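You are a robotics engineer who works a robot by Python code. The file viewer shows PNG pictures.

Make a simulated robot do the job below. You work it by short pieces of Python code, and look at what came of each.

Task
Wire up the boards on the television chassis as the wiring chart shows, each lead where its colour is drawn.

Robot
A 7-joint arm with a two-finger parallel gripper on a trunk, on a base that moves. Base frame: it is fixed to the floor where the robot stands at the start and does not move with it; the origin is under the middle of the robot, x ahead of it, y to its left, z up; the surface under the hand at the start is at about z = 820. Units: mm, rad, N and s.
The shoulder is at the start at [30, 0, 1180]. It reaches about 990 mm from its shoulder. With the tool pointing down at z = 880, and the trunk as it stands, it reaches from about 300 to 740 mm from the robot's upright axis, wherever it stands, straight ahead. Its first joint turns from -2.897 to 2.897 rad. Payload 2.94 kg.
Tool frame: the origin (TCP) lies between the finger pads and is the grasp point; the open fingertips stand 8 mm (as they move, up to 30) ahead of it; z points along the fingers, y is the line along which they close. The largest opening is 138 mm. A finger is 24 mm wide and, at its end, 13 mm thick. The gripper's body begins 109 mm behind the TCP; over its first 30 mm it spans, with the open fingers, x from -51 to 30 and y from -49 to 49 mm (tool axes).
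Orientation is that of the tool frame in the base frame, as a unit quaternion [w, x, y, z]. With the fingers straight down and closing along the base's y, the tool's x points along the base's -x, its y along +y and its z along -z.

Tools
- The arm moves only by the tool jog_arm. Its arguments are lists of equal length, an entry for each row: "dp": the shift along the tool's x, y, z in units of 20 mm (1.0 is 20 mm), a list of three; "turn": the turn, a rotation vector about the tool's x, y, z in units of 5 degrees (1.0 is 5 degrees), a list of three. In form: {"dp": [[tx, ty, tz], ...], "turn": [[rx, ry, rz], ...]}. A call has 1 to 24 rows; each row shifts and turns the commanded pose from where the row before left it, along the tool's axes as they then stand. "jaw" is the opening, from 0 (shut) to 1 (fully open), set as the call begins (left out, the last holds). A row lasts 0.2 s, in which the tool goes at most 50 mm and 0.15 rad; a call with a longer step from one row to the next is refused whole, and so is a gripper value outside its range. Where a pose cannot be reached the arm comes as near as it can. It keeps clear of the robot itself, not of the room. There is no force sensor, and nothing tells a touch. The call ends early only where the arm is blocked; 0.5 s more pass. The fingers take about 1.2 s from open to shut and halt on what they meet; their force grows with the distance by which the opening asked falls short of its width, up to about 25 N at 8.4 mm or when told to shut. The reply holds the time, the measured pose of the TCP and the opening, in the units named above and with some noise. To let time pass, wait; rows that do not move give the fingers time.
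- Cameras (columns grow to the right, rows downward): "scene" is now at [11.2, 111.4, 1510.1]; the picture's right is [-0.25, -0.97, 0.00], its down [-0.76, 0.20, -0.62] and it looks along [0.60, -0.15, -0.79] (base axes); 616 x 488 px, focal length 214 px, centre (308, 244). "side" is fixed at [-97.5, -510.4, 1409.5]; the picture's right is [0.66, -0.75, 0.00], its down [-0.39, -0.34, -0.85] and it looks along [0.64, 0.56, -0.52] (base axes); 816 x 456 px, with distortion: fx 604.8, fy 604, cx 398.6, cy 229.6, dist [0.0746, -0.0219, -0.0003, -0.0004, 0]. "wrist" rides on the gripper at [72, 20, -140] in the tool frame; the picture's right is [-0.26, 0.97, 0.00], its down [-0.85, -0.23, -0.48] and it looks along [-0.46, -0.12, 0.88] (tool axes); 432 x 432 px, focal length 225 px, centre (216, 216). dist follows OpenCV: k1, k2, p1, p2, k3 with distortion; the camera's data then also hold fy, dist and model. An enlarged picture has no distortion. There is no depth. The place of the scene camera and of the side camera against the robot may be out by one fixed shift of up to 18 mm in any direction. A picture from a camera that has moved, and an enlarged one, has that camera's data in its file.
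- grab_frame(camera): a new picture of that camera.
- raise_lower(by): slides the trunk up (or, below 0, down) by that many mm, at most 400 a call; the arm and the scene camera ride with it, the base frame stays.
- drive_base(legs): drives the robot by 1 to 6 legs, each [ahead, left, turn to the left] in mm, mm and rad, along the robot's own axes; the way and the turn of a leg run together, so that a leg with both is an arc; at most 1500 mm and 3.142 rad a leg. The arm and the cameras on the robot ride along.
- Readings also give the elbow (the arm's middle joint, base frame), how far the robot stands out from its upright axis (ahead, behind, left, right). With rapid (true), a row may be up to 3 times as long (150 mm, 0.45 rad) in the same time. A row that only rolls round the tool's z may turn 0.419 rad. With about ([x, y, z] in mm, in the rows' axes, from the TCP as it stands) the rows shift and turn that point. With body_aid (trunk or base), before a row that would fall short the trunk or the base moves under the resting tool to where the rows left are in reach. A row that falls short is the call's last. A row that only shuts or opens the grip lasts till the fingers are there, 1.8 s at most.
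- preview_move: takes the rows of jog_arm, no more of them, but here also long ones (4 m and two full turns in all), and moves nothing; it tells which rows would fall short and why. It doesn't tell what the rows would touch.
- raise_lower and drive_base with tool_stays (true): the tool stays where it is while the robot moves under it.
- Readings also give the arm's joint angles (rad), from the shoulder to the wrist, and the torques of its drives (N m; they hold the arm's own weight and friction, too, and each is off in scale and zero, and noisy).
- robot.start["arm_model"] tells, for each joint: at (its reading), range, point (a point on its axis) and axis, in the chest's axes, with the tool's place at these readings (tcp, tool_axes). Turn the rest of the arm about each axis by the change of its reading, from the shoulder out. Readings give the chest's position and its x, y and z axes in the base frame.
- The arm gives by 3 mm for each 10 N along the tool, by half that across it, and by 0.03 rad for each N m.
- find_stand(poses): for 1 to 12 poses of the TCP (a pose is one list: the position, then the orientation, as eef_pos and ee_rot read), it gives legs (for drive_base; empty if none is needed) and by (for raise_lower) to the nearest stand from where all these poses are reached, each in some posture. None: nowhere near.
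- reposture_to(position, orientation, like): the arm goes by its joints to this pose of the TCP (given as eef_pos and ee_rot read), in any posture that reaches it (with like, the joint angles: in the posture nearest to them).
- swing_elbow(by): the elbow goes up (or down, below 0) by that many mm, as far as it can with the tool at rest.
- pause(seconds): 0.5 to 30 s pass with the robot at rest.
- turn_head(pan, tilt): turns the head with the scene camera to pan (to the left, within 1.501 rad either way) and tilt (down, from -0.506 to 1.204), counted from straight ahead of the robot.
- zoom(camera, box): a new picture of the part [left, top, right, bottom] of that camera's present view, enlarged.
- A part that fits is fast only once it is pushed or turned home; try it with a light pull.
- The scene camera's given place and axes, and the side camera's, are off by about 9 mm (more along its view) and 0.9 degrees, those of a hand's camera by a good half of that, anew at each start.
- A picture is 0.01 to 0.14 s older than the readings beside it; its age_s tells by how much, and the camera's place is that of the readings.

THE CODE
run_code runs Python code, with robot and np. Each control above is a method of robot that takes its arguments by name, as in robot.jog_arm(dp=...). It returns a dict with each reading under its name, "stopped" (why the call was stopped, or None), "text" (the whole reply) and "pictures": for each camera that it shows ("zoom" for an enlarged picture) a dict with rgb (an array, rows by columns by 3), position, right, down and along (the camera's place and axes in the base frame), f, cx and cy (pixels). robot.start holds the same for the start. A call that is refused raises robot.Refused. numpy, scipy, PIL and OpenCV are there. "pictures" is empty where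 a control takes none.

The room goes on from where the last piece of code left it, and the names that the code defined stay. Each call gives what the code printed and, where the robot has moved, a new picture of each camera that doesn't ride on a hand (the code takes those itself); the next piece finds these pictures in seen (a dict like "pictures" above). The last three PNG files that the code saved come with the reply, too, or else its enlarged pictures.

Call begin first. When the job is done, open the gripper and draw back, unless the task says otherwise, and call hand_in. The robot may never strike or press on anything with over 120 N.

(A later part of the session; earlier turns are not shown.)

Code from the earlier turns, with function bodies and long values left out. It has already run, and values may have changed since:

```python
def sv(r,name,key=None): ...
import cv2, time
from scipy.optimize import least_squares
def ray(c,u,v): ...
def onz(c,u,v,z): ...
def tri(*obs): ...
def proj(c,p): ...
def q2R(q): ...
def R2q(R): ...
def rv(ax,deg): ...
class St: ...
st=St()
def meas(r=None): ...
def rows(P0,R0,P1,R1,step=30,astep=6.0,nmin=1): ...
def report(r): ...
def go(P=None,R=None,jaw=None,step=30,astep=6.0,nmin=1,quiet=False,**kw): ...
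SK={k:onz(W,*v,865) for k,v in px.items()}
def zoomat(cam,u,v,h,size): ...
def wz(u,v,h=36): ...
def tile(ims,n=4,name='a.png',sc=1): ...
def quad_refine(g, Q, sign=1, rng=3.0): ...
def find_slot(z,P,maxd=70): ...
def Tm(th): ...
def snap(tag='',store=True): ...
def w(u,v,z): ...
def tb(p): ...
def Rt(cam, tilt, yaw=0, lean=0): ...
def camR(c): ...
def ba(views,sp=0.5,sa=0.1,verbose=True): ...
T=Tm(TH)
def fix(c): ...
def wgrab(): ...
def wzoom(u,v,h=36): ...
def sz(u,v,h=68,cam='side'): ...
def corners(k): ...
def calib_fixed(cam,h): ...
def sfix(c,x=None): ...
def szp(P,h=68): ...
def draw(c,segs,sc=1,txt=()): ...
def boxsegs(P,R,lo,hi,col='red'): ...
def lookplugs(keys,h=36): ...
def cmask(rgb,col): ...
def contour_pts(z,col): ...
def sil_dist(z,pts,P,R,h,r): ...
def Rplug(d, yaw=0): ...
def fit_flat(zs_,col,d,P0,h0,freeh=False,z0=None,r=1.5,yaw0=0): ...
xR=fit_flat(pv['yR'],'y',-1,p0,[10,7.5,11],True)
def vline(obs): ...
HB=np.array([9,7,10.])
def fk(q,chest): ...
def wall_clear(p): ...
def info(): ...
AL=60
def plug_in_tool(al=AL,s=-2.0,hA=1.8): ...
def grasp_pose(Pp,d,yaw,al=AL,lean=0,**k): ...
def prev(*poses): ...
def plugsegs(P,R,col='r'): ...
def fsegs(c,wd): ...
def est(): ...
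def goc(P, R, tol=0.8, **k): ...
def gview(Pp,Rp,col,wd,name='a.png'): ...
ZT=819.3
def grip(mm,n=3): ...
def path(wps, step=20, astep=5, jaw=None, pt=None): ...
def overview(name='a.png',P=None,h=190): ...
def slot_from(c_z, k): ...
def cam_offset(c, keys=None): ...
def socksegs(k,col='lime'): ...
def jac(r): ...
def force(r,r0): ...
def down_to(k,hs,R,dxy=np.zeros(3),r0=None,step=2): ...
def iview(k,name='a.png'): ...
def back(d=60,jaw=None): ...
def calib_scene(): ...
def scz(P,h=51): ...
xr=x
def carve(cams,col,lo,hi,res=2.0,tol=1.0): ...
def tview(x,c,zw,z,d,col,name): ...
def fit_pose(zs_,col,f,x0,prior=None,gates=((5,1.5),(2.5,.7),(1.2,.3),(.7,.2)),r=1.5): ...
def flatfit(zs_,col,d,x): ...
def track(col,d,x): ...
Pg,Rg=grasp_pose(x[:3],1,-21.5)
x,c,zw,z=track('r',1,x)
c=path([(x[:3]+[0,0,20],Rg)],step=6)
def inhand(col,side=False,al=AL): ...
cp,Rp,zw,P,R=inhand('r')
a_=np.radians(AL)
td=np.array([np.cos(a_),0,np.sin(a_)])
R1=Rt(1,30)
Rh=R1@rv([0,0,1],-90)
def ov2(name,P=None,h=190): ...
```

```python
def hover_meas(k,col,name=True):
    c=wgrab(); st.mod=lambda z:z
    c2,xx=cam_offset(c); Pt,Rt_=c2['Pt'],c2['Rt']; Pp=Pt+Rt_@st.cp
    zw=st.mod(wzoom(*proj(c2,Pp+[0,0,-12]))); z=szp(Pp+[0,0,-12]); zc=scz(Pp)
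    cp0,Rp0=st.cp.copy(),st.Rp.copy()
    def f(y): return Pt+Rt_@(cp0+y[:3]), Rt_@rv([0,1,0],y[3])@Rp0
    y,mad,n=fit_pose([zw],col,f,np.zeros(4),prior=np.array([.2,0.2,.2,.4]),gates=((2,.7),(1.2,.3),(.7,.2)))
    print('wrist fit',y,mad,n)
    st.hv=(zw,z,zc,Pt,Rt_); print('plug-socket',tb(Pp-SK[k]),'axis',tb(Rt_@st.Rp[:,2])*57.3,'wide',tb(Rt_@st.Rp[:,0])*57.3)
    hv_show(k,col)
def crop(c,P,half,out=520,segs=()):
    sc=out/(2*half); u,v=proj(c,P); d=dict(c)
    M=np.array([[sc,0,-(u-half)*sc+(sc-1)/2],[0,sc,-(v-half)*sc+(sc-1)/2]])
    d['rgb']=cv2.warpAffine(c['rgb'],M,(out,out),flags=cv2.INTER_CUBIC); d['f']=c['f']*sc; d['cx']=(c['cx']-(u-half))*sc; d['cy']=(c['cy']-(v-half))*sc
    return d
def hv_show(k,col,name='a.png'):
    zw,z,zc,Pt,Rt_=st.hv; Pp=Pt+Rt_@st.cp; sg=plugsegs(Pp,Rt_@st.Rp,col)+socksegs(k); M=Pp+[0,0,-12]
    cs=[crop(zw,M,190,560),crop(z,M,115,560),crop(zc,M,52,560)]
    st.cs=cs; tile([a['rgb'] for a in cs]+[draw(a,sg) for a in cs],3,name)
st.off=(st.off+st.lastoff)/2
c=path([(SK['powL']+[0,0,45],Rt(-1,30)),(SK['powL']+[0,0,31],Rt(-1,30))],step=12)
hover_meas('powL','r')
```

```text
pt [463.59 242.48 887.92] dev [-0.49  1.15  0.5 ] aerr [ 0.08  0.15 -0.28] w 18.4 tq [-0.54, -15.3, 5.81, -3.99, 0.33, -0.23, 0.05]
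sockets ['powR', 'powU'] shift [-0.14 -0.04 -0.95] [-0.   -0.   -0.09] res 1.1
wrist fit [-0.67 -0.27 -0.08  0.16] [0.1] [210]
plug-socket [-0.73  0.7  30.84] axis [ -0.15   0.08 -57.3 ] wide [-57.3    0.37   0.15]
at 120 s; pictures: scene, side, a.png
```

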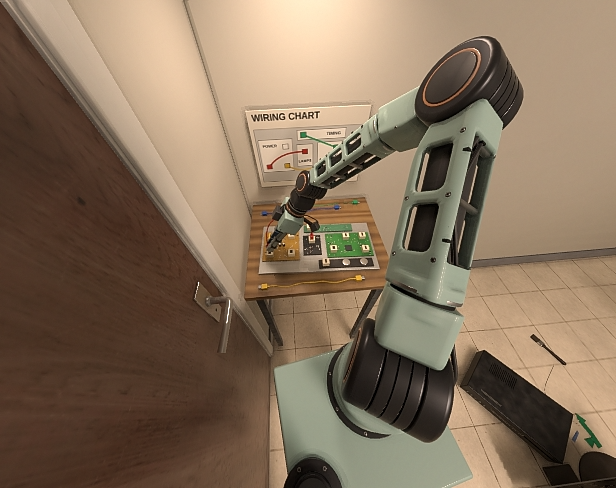

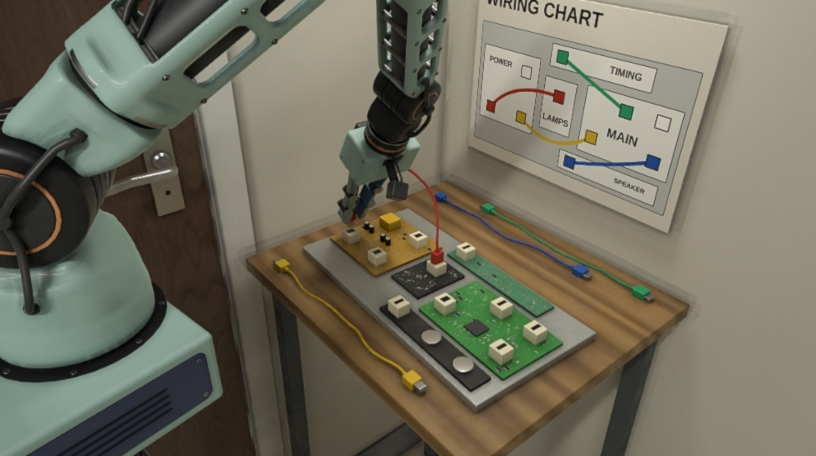

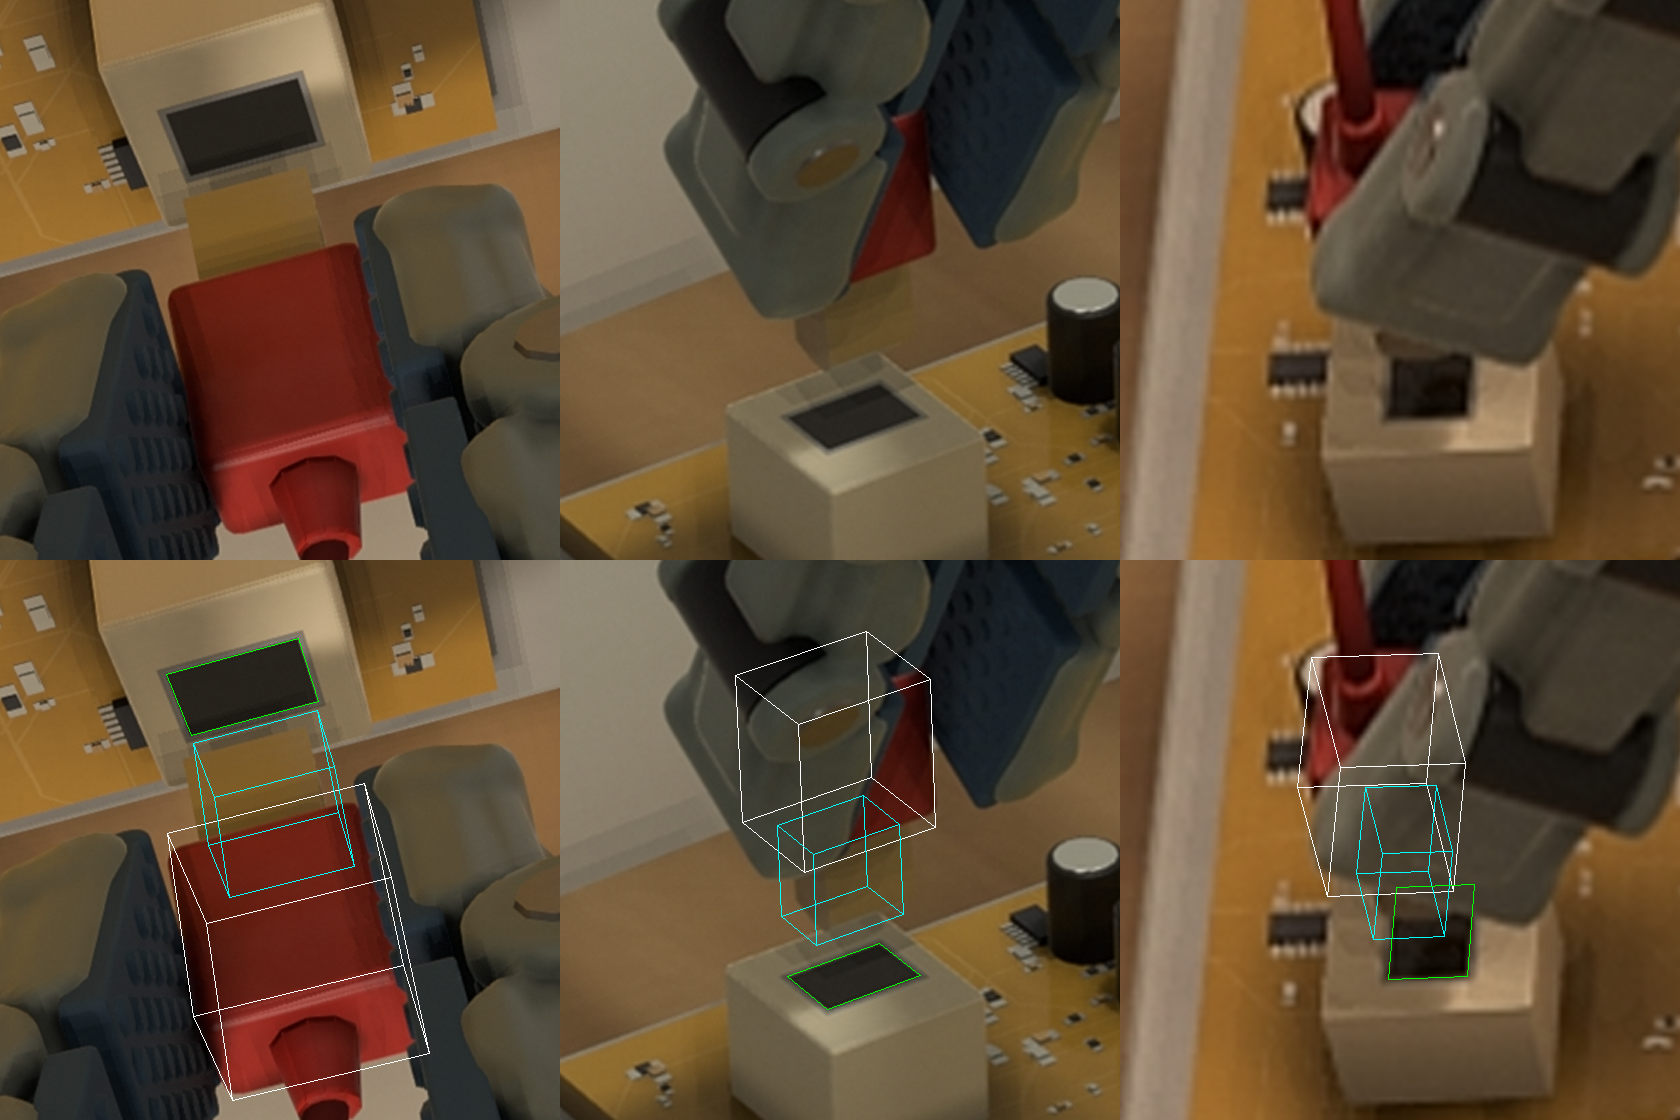

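```python
r0,c=down_to('powL',[26,22,19],Rt(-1,30)); iview('powL','a.png')
r0,c=down_to('powL',[16,13],Rt(-1,30),r0=r0); iview('powL','b.png')
```

```text
h 26 pt [463.38 241.28 883.16] dev [-0.59 -0.01  0.77] aerr [-0.    0.36 -0.25] w 18.4 tq [-0.27, -14.74, 6.05, -4.24, 0.34, -0.25, -0.03]
     above socket [-0.67 -0.01 26.77] F [0. 0. 0.]
h 22 pt [463.96 241.31 877.94] dev [-0.1   0.   -0.46] aerr [ 0.04  0.23 -0.37] w 18.4 tq [-0.13, -15.29, 5.9, -4.26, 0.36, -0.19, -0.01]
     above socket [-0.09  0.02 21.55] F [ 0.21  0.71 -0.92]
h 19 pt [463.5  242.04 876.28] dev [-0.56  0.67  0.83] aerr [ 0.17  0.26 -0.37] w 18.4 tq [-0.41, -15.48, 5.4, -3.81, 0.32, -0.1, 0.04]
     above socket [-0.55  0.75 19.89] F [0.49 0.75 0.2 ]
h 16 pt [464.1  241.89 874.27] dev [0.08 0.6  1.88] aerr [ 0.    0.31 -0.34] w 18.4 tq [0.35, -13.79, 4.95, -3.65, 0.13, -0.17, -0.03]
     above socket [ 0.05  0.61 17.88] F [-0.07  0.41  3.18]
h 13 pt [463.77 242.12 872.5 ] dev [-0.27  0.74  3.04] aerr [ 0.21  0.22 -0.28] w 18.4 tq [-0.43, -13.81, 4.6, -3.92, 0.12, -0.2, 0.04]
     above socket [-0.28  0.84 16.11] F [-0.45  0.05  4.09]
at 123 s; pictures: scene, side, a.png, b.png
```

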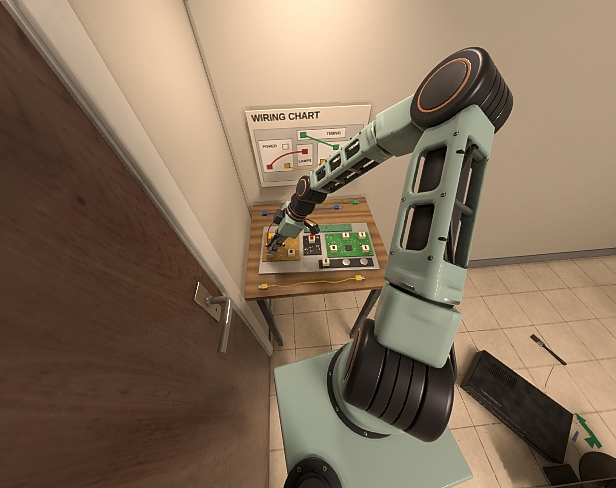

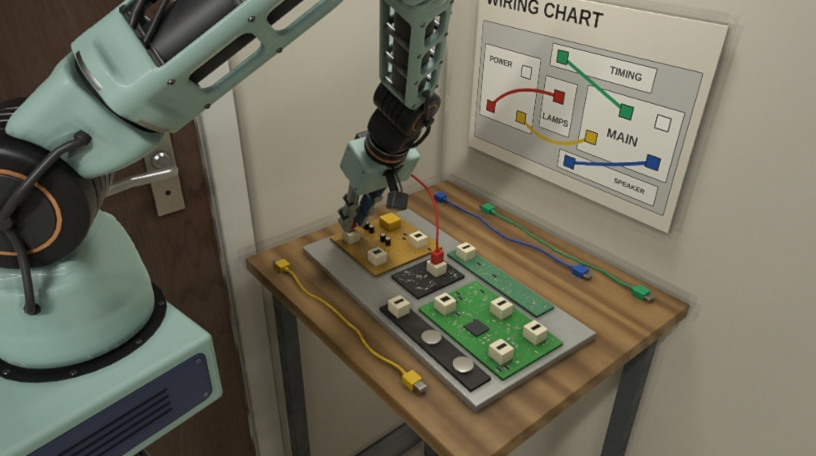

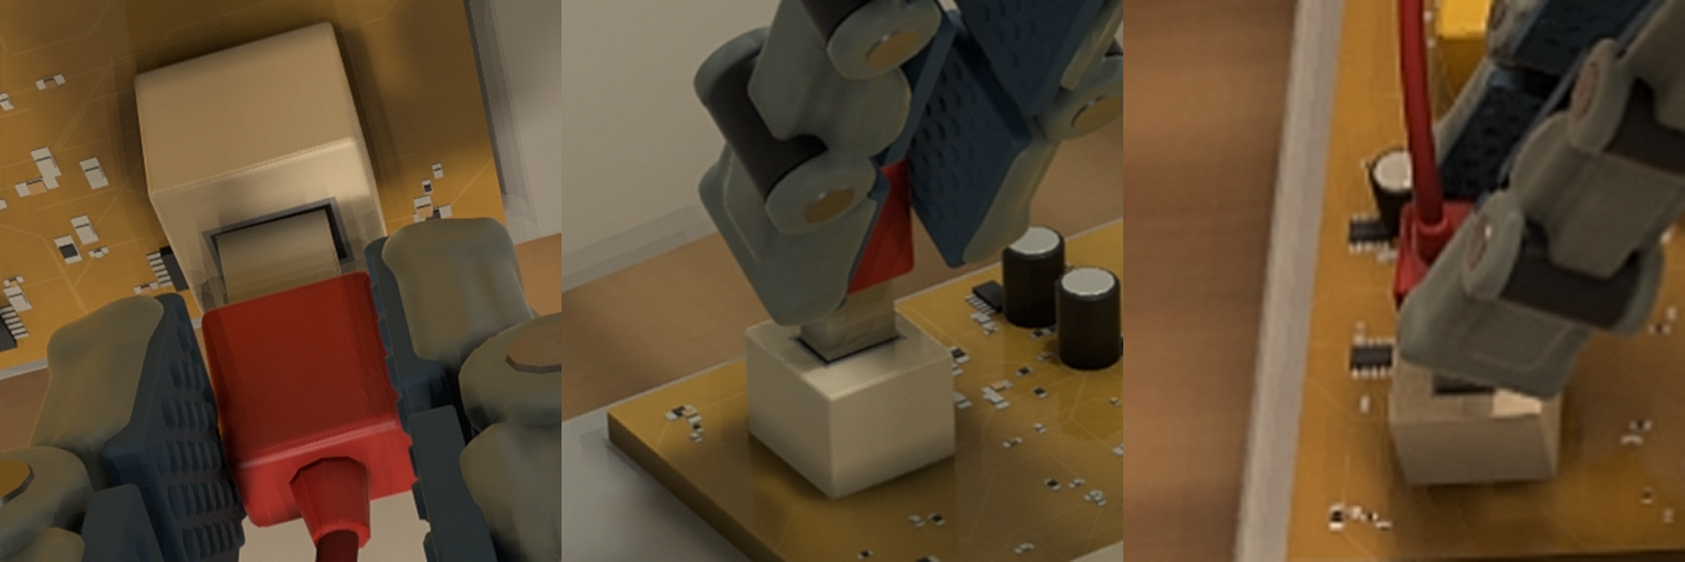

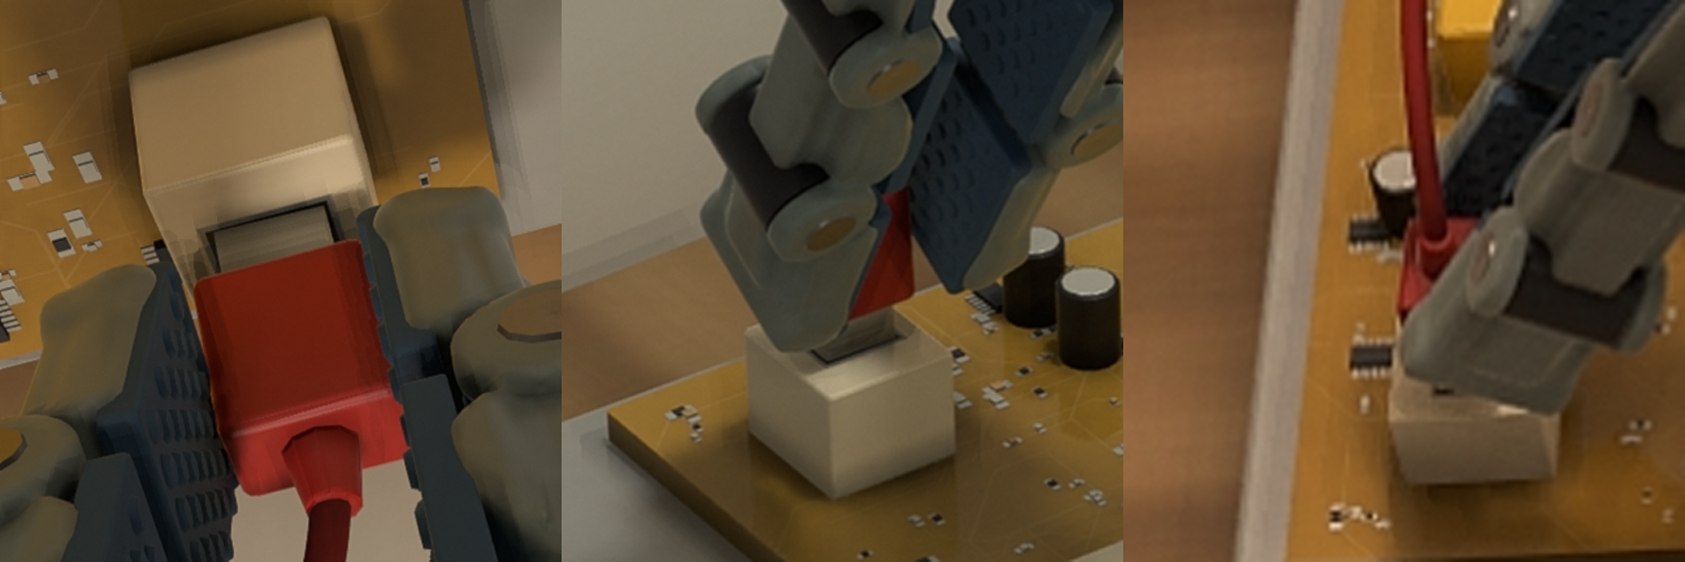

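```python
r0,c=down_to('powL',[10,7,5],Rt(-1,30),r0=r0); iview('powL','a.png')
r0,c=down_to('powL',[3,1],Rt(-1,30),r0=r0); iview('powL','b.png')
```

```text
h 10 pt [464.41 241.27 869.65] dev [ 0.38 -0.03  3.25] aerr [ 0.04  0.21 -0.23] w 18.4 tq [-0.27, -12.82, 5.0, -3.42, 0.16, -0.36, -0.03]
     above socket [ 0.35 -0.01 13.26] F [-0.6  -1.55  6.03]
h 7 pt [463.37 241.37 869.18] dev [-0.72  0.    5.73] aerr [ 0.18  0.11 -0.27] w 18.4 tq [-0.91, -11.58, 3.71, -3.15, -0.08, -0.42, -0.03]
     above socket [-0.68  0.08 12.79] F [-1.39 -2.47 11.17]
h 5 pt [464.39 241.22 866.15] dev [ 0.32 -0.14  4.7 ] aerr [ 0.17  0.16 -0.28] w 18.4 tq [-1.41, -12.39, 3.97, -3.42, 0.02, -0.34, 0.05]
     above socket [ 0.34 -0.06  9.76] F [-1.1  -2.15  9.27]
h 3 pt [463.92 241.67 865.18] dev [-0.17  0.28  5.71] aerr [ 0.22  0.18 -0.35] w 18.4 tq [-0.51, -11.62, 3.85, -3.08, -0.06, -0.19, -0.06]
     above socket [-0.13  0.38  8.79] F [-0.67 -1.54  9.58]
h 1 pt [464.13 242.03 865.63] dev [0.04 0.52 8.08] aerr [ 0.49  0.17 -0.35] w 18.0 tq [0.05, -10.63, 1.64, -2.08, -0.52, -0.18, -0.07]
     above socket [0.08 0.74 9.24] F [-1.1  -1.07 15.92]
at 126 s; pictures: scene, side, a.png, b.png
```

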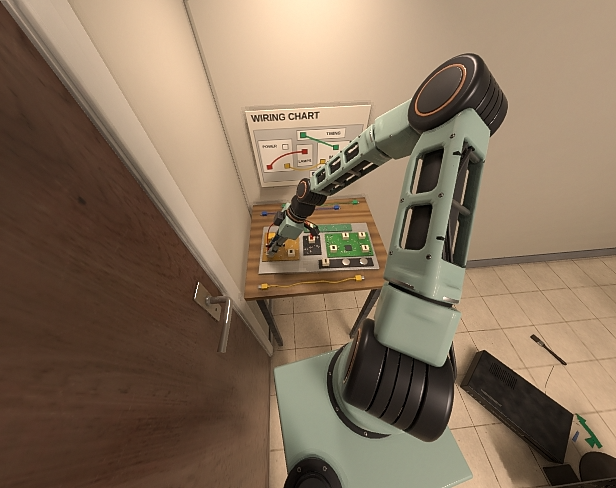

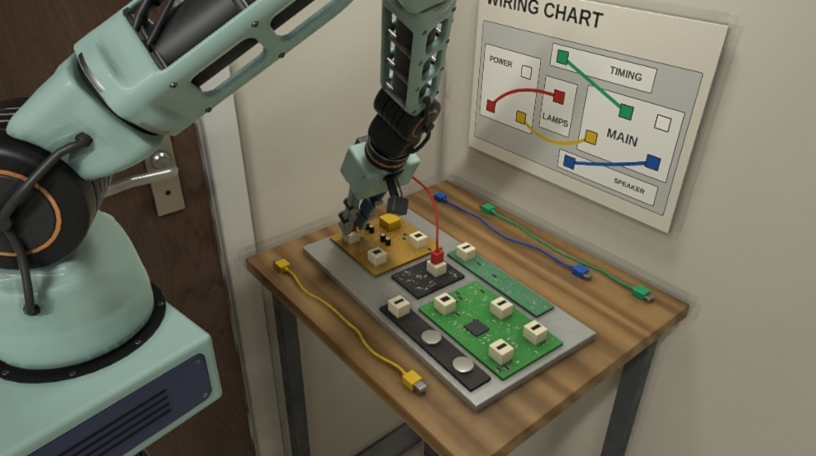

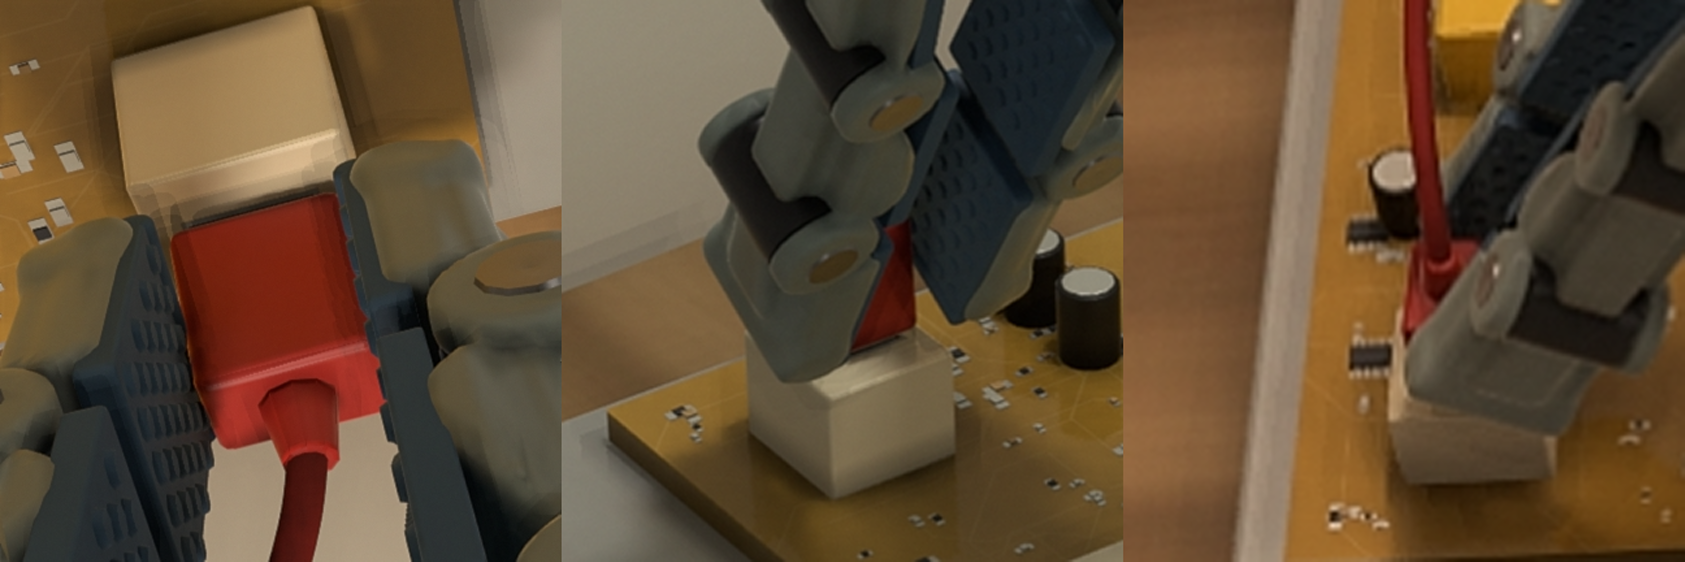

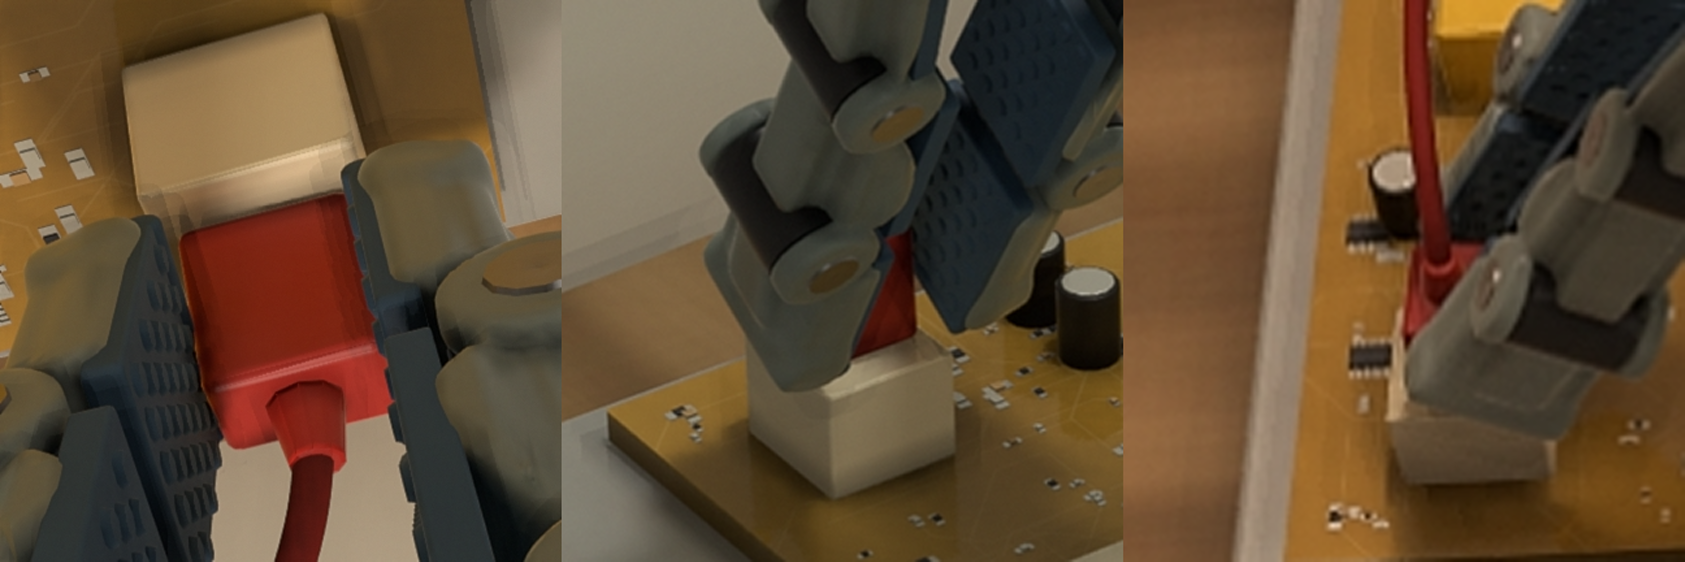

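```python
r0,c=down_to('powL',[-0.5,7,10,11.5,9],Rt(-1,30),r0=r0)
grip(28,4)
back(35); iview('powL','a.png')
path([(w(440,190,960),Rt(-1,30)),(w(410,130,1000),Rt(-1,20))]); ov2('b.png')
def seat(k,col):
    # height of the plug's centre above its socket, from the side camera
    z=szp(SK[k]+[0,0,8]); R=T@np.array([[1,0,0],[0,-1,0],[0,0,-1.]])
    y,mad,n=fit_pose([z],col,lambda y:(SK[k]+[0,0,10.5]+T@y[:3],R),np.zeros(3),prior=np.array([.05,.05,5]),gates=((3,1),(1.2,.3),(.7,.2)))
    print(k,'centre above socket',(10.5+y[2]).round(2),y[:2],mad,n); return crop(z,SK[k]+[0,0,6],90,400)['rgb']
tile([seat('powL','r'),seat('lamps','r')],2,'c.png')
```

```text
h -0.5 pt [464.89 241.77 864.32] dev [0.74 0.21 8.22] aerr [ 0.6   0.07 -0.38] w 18.2 tq [-1.36, -9.54, 1.13, -2.05, -0.56, -0.18, -0.03]
     above socket [0.84 0.49 7.93] F [-1.57 -2.74 19.41]
h 7 pt [464.85 241.3  864.51] dev [ 0.72 -0.06  1.07] aerr [ 0.15  0.2  -0.5 ] w 18.2 tq [-0.96, -15.47, 5.86, -2.59, 0.38, 0.43, 0.05]
     above socket [0.8  0.01 8.12] F [ 2.56  0.68 -0.79]
h 10 pt [465.06 242.62 864.33] dev [ 0.89  1.34 -2.05] aerr [-0.02  0.09 -0.47] w 18.2 tq [-0.71, -16.52, 7.22, -2.82, 0.68, 0.65, 0.05]
     above socket [1.01 1.33 7.94] F [ 3.77  1.54 -6.35]
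h 11.5 pt [464.42 241.35 865.28] dev [ 0.29  0.25 -2.47] aerr [-0.4   0.23 -0.55] w 17.9 tq [-0.81, -17.55, 8.26, -3.33, 0.83, 0.4, 0.05]
     above socket [0.37 0.06 8.89] F [ 3.49  1.1  -8.98]
h 9 pt [463.81 242.18 865.4 ] dev [-0.36  1.01  0.09] aerr [-0.24  0.1  -0.48] w 17.9 tq [-0.52, -14.5, 6.93, -2.62, 0.51, 0.55, -0.03]
     above socket [-0.24  0.89  9.01] F [ 3.11  0.26 -2.44]
width 28.1 None
pt [463.09 224.39 896.94] dev [-0.99  0.68  1.29] aerr [-0.16 -0.01 -0.06] w 28.1 tq [-0.41, -13.97, 6.14, -4.6, 0.43, -0.02, -0.05]
pt [409.31 131.01 999.83] dev [-0.61  0.96 -0.2 ] aerr [ 0.11  0.32 -0.35] w 28.1 tq [-0.34, -8.75, 3.51, -6.62, 0.38, 0.04, -0.02]
powL centre above socket 10.6 [ 0.02 -0.01] [0.22] [105]
lamps centre above socket 10.72 [-0.07  0.06] [0.17] [106]
at 133 s; pictures: scene, side, a.png, b.png, c.png
```

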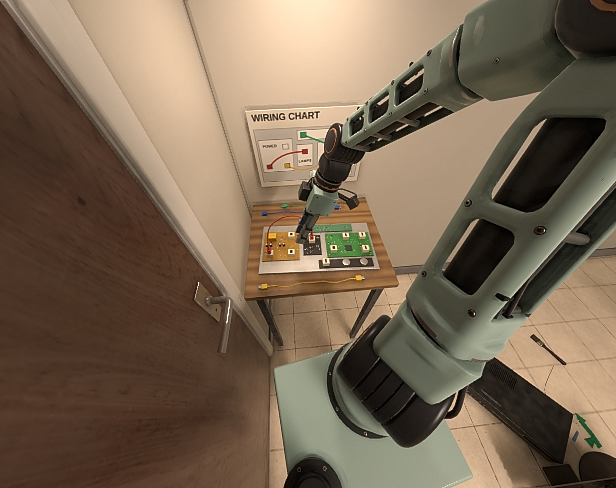

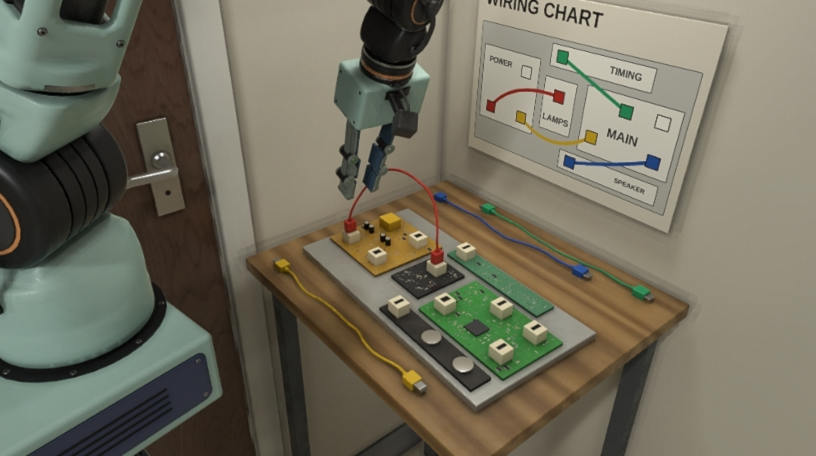

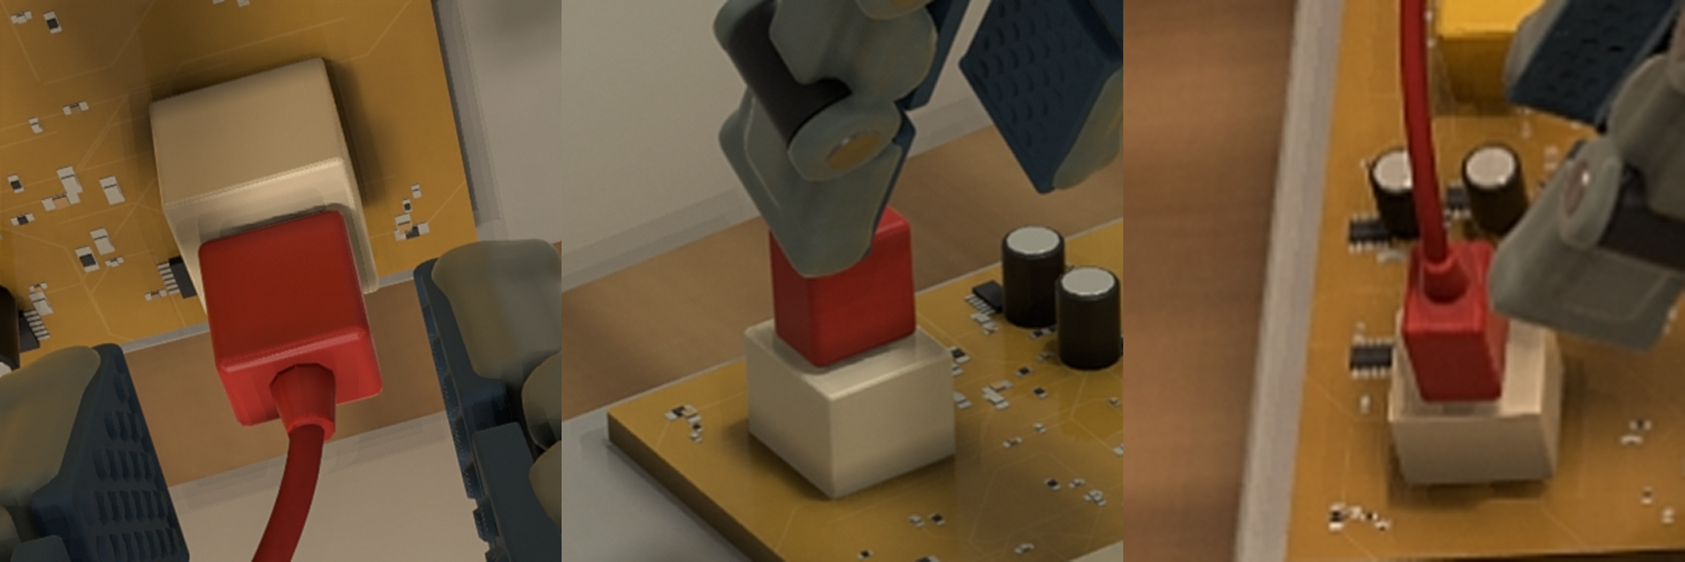

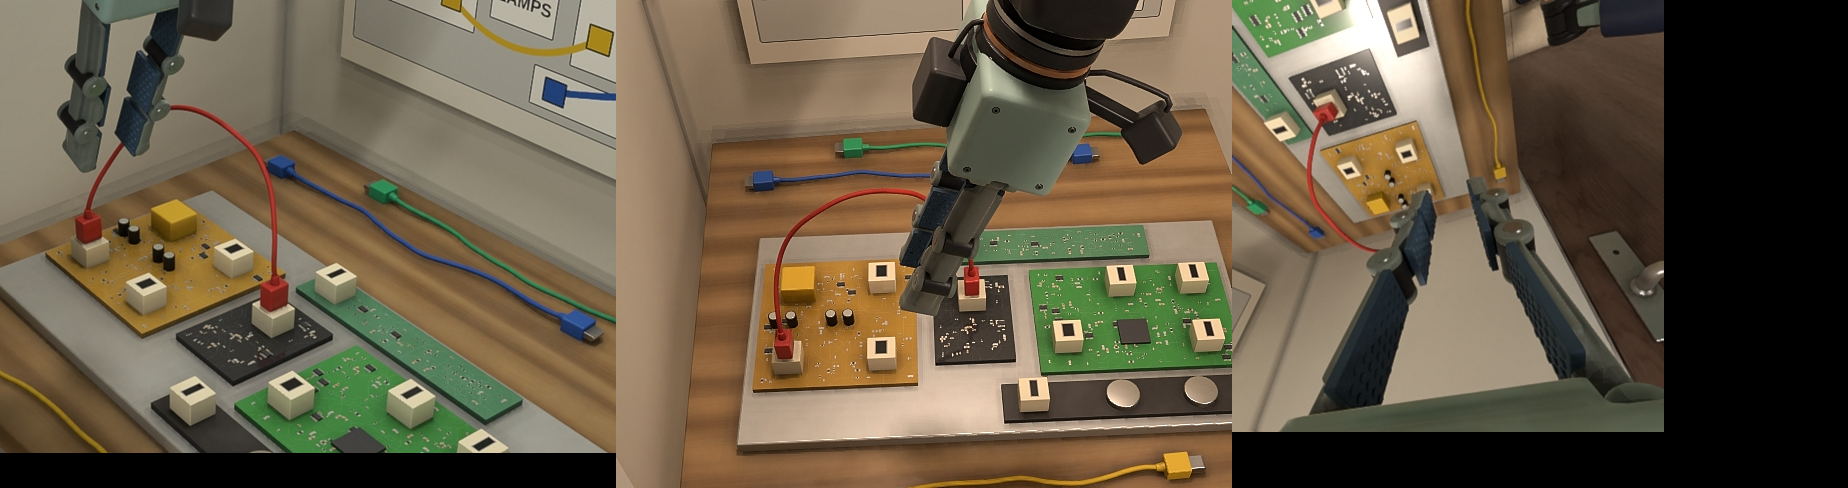

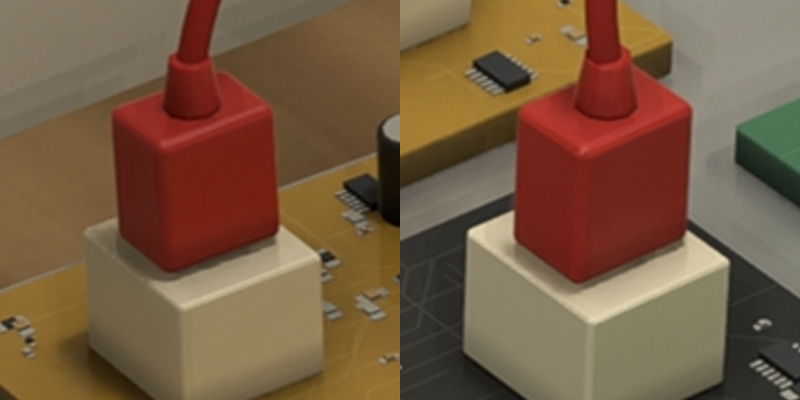

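```python
xy_=np.r_[xR[:2],ZT+7,3.4]
Pg,Rg=grasp_pose(xy_[:3],-1,3.4)
prev((w(370,0,1000),Rt(-1,0)),(Pg+[0,0,70],Rg),(Pg,Rg))
go(w(370,0,1010),Rt(-1,0),jaw=30/138); info()
go(w(360,-40,950),Rt(-1,-35,3)); info()
c=goc(Pg+[0,0,50],Rg); info()
x,c,zw,z=track('y',-1,xy_); tview(x,c,zw,z,-1,'y','a.png')
```

```text
4 every row is in reach
t 134.7 p [ 363.1  -77.9 1010.4] err [1.58 0.85 0.4 ] aerr [ 0.43  0.2  -0.21] w 30.3 stop None
q [1.066, 0.251, 0.908, 2.283, -0.288, 0.728, -1.309] wrist [ 372.15   -0.23 1282.65] clear(back,left) wrist [412.53 323.69] elbow [665.75 369.47] chest z 1179.6
t 136.4 p [ 345.6 -114.   950.9] err [2.36 1.71 0.9 ] aerr [ 0.14  0.04 -0.26] w 30.3 stop None
q [0.386, 0.517, 0.553, 2.328, -1.101, 0.986, -0.342] wrist [ 355.03  116.03 1173.92] clear(back,left) wrist [423.14 206.57] elbow [552.65 327.28] chest z 1179.7
at [355.26 -51.71 896.43] err [-0.07  1.04  0.87] off [1.15 1.02 0.99] aerr [-0.22 -0.05 -0.35] w 30.3 stop None
q [0.047, 0.949, 0.368, 2.176, -1.262, 1.349, 0.051] wrist [ 342.16  183.54 1031.31] clear(back,left) wrist [432.23 138.41] elbow [447.73 251.53] chest z 1180.3
plug [355.84 -74.04 826.3 ] yaw 3.2 [0.11] [357]
at 138 s; pictures: scene, side, a.png
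```

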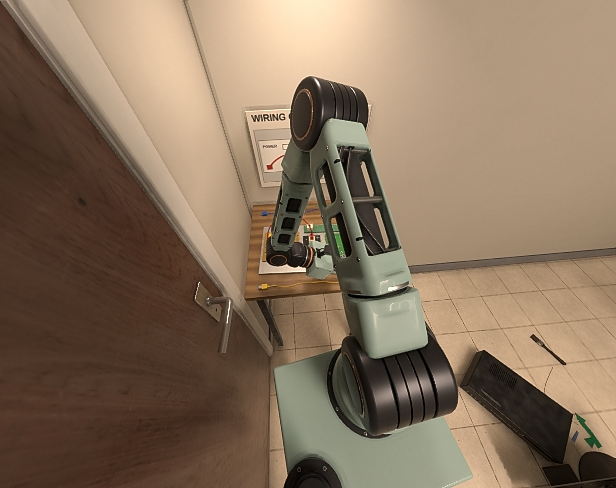

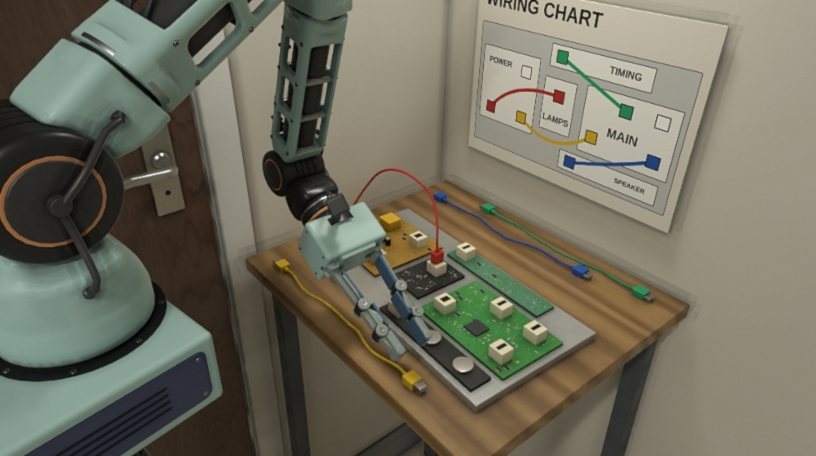

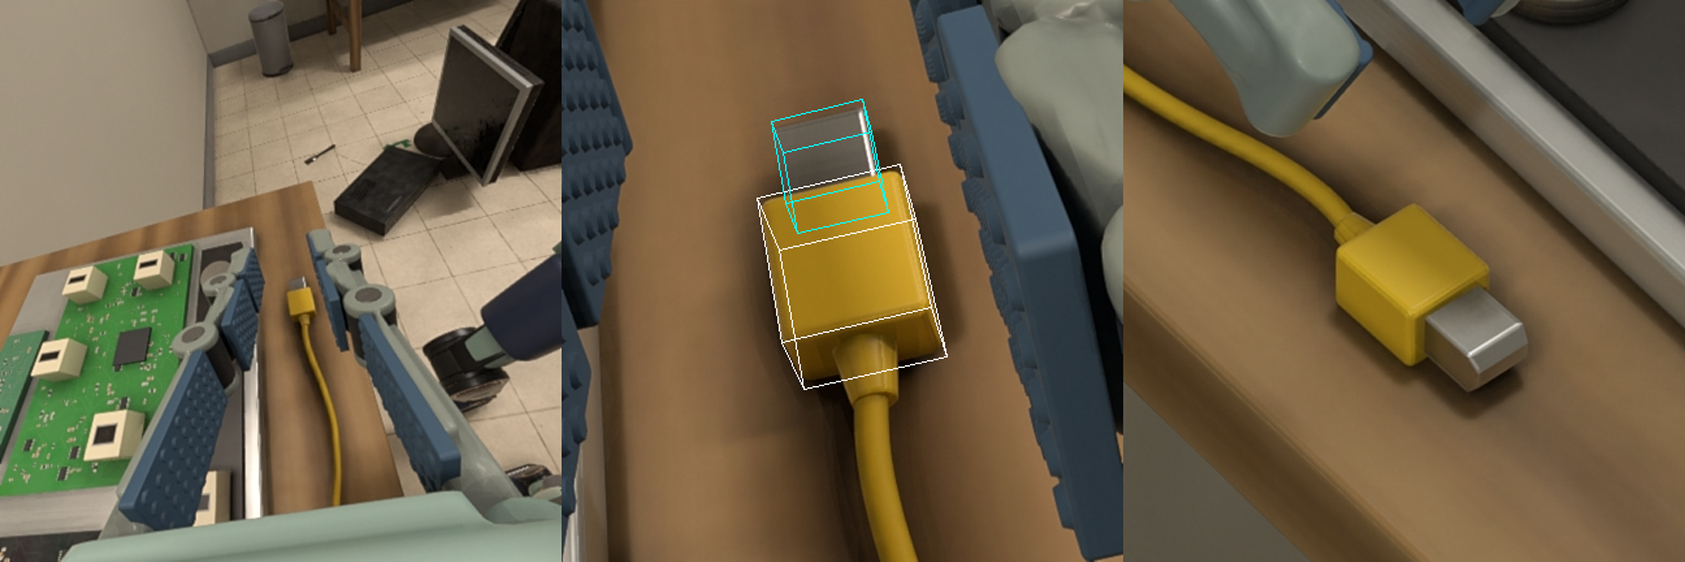

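```python
def pick(col,d,x,jaw=29,fwd=0.0,close=True):
    Pg,Rg=grasp_pose(x[:3],d,x[3],s=-2.5+fwd)
    c=goc(Pg+[0,0,14],Rg,step=10,jaw=jaw/138); x1,c,zw,z=track(col,d,x)
    x=(x+x1)/2 if np.linalg.norm(x1[:3]-x[:3])<2 else x1
    Pg,Rg=grasp_pose(x[:3],d,x[3],s=-2.5+fwd)
    c=goc(Pg,Rg,step=4); x1,c,zw,z=track(col,d,x); tview(x1,c,zw,z,d,col,'a.png')
    it=c['Rt'].T@(x1[:3]-c['Pt']); print('in tool',it,'nominal',plug_in_tool()[0])
    return x1,Rg
def hold_view(col,name='b.png'):
    c=wgrab(); P=c['Pt']+c['Rt']@st.cp; R=c['Rt']@st.Rp; zw=wzoom(*proj(c,P)); z=szp(P)
    cs=[zw,crop(z,P,130,432)]; tile([a['rgb'] for a in cs]+[draw(a,plugsegs(P,R,col)) for a in cs],4,name)
x,Rg=pick('y',-1,np.r_[w(356.2,-73.9,ZT+7),3.3])
grip(17.5); grip(0); st.cp,st.Rp=plug_in_tool()
c=path([(x[:3]+[0,0,20],Rg)],step=6); hold_view('y')
```

```text
at [353.99 -51.32 860.16] err [-0.95  0.75  0.61] off [0.68 1.4  1.3 ] aerr [ 0.06  0.26 -0.03] w 28.9 stop None
plug [356.45 -73.28 826.3 ] yaw 1.4 [0.2] [437]
at [354.83 -51.87 845.89] err [-0.6  -0.12  0.33] off [0.38 1.34 1.46] aerr [-0.03  0.2  -0.26] w 28.9 stop None
plug [357.2  -74.02 826.3 ] yaw 1.8 [0.13] [502]
in tool [-5.5  -1.7  29.05] nominal [-6.    0.   28.13]
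width 18.0 None
width 18.0 None
pt [356.02 -73.12 845.  ] dev [-1.01  0.91 -1.3 ] aerr [-0.    0.28 -0.18] w 18.0 tq [-0.49, -15.45, 1.16, -1.14, 0.23, 1.69, -0.01]
at 143 s; pictures: scene, side, a.png, b.png
```

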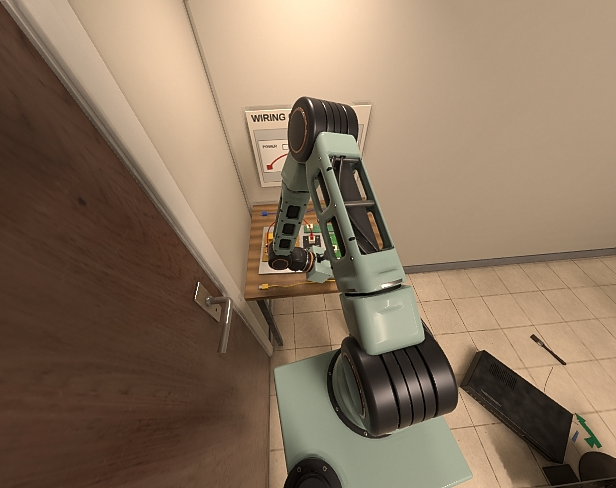

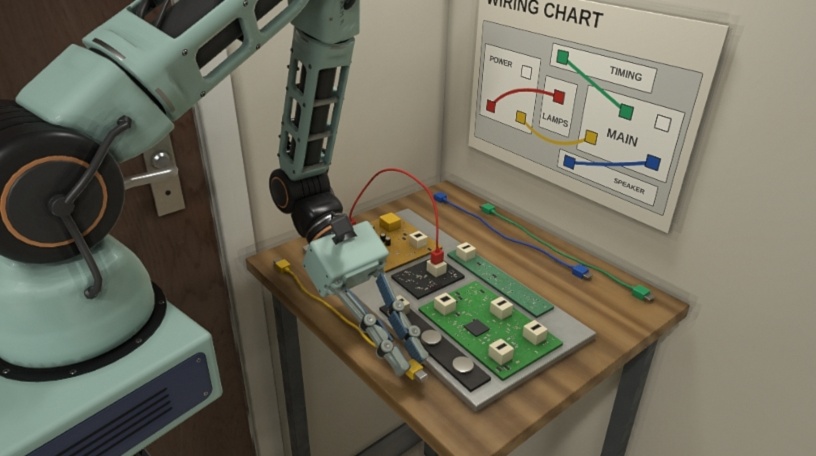

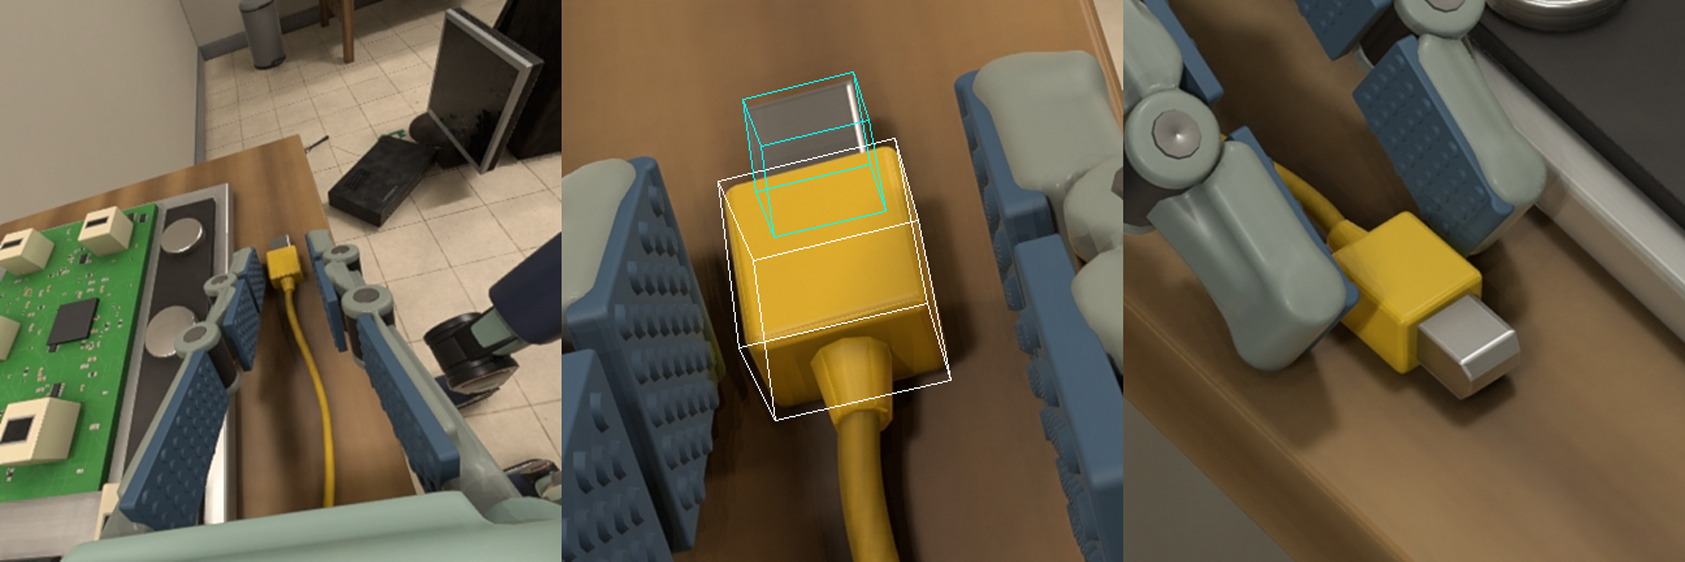

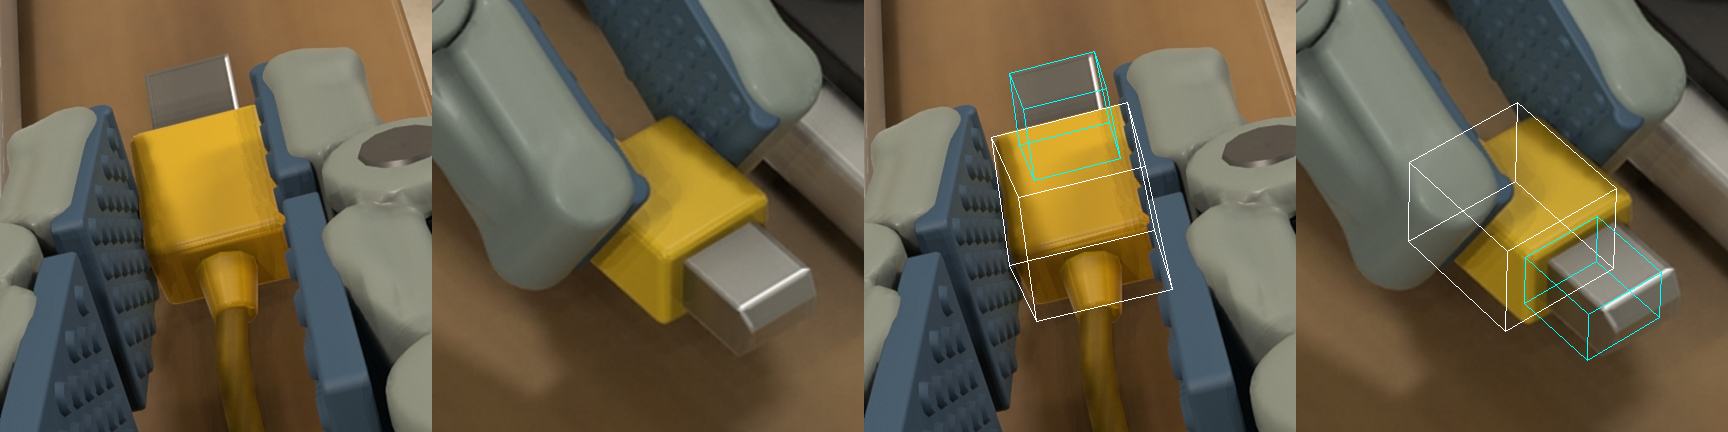

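```python
st.cp=plug_in_tool()[0]+1.0*td
path([(w(375,-66,900),Rt(-1,-55,2)),(w(420,-35,925),Rt(-1,-25,0))]); info(); ov2('b.png',w(430,100,880))
path([(w(465,0,915),Rt(-1,30)),(SK['mainLL']+[0,0,45],Rt(-1,30))]); info(); st.off=(st.off+st.lastoff)/2
path([(SK['mainLL']+[0,0,30],Rt(-1,30))],step=8); ov2('c.png',w(430,100,880))
hover_meas('mainLL','y')
```

```text
pt [420.41 -34.61 925.14] dev [0.5  0.36 0.15] aerr [ 0.06  0.16 -0.12] w 18.0 tq [-0.43, -13.98, 2.45, -4.74, -0.36, 0.64, 0.02]
q [0.536, 0.555, 0.616, 2.14, -0.97, 0.941, -0.576] wrist [ 420.48   86.78 1200.49] clear(back,left) wrist [359.32 239.09] elbow [549.99 359.53] chest z 1179.9
pt [473.44   0.48 901.26] dev [-1.2  -0.68 -0.08] aerr [-0.18  0.34  0.02] w 18.0 tq [0.09, -15.44, 7.57, -3.58, 0.65, -0.02, 0.05]
q [1.295, 1.016, 1.004, 1.876, -0.431, 0.805, -1.539] wrist [ 474.89 -153.78 1159.2 ] clear(back,left) wrist [318.39 482.38] elbow [597.16 573.99] chest z 1180.5
pt [475.22   1.2  885.14] dev [ 0.56  0.   -1.22] aerr [-0.09  0.29  0.01] w 18.0 tq [-0.27, -15.99, 7.54, -3.26, 0.61, -0.03, 0.03]
sockets ['spk', 'mainUL'] shift [ 0.25 -0.03  0.32] [-0.01  0.03  0.08] res 1.7
wrist fit [-0.04  0.03 -0.02 -0.07] [0.07] [198]
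plug-socket [ 0.35 -0.02 28.9 ] axis [ -0.31  -0.1  -57.3 ] wide [-57.3   -0.08   0.31]
at 150 s; pictures: scene, side, b.png, c.png, a.png
```

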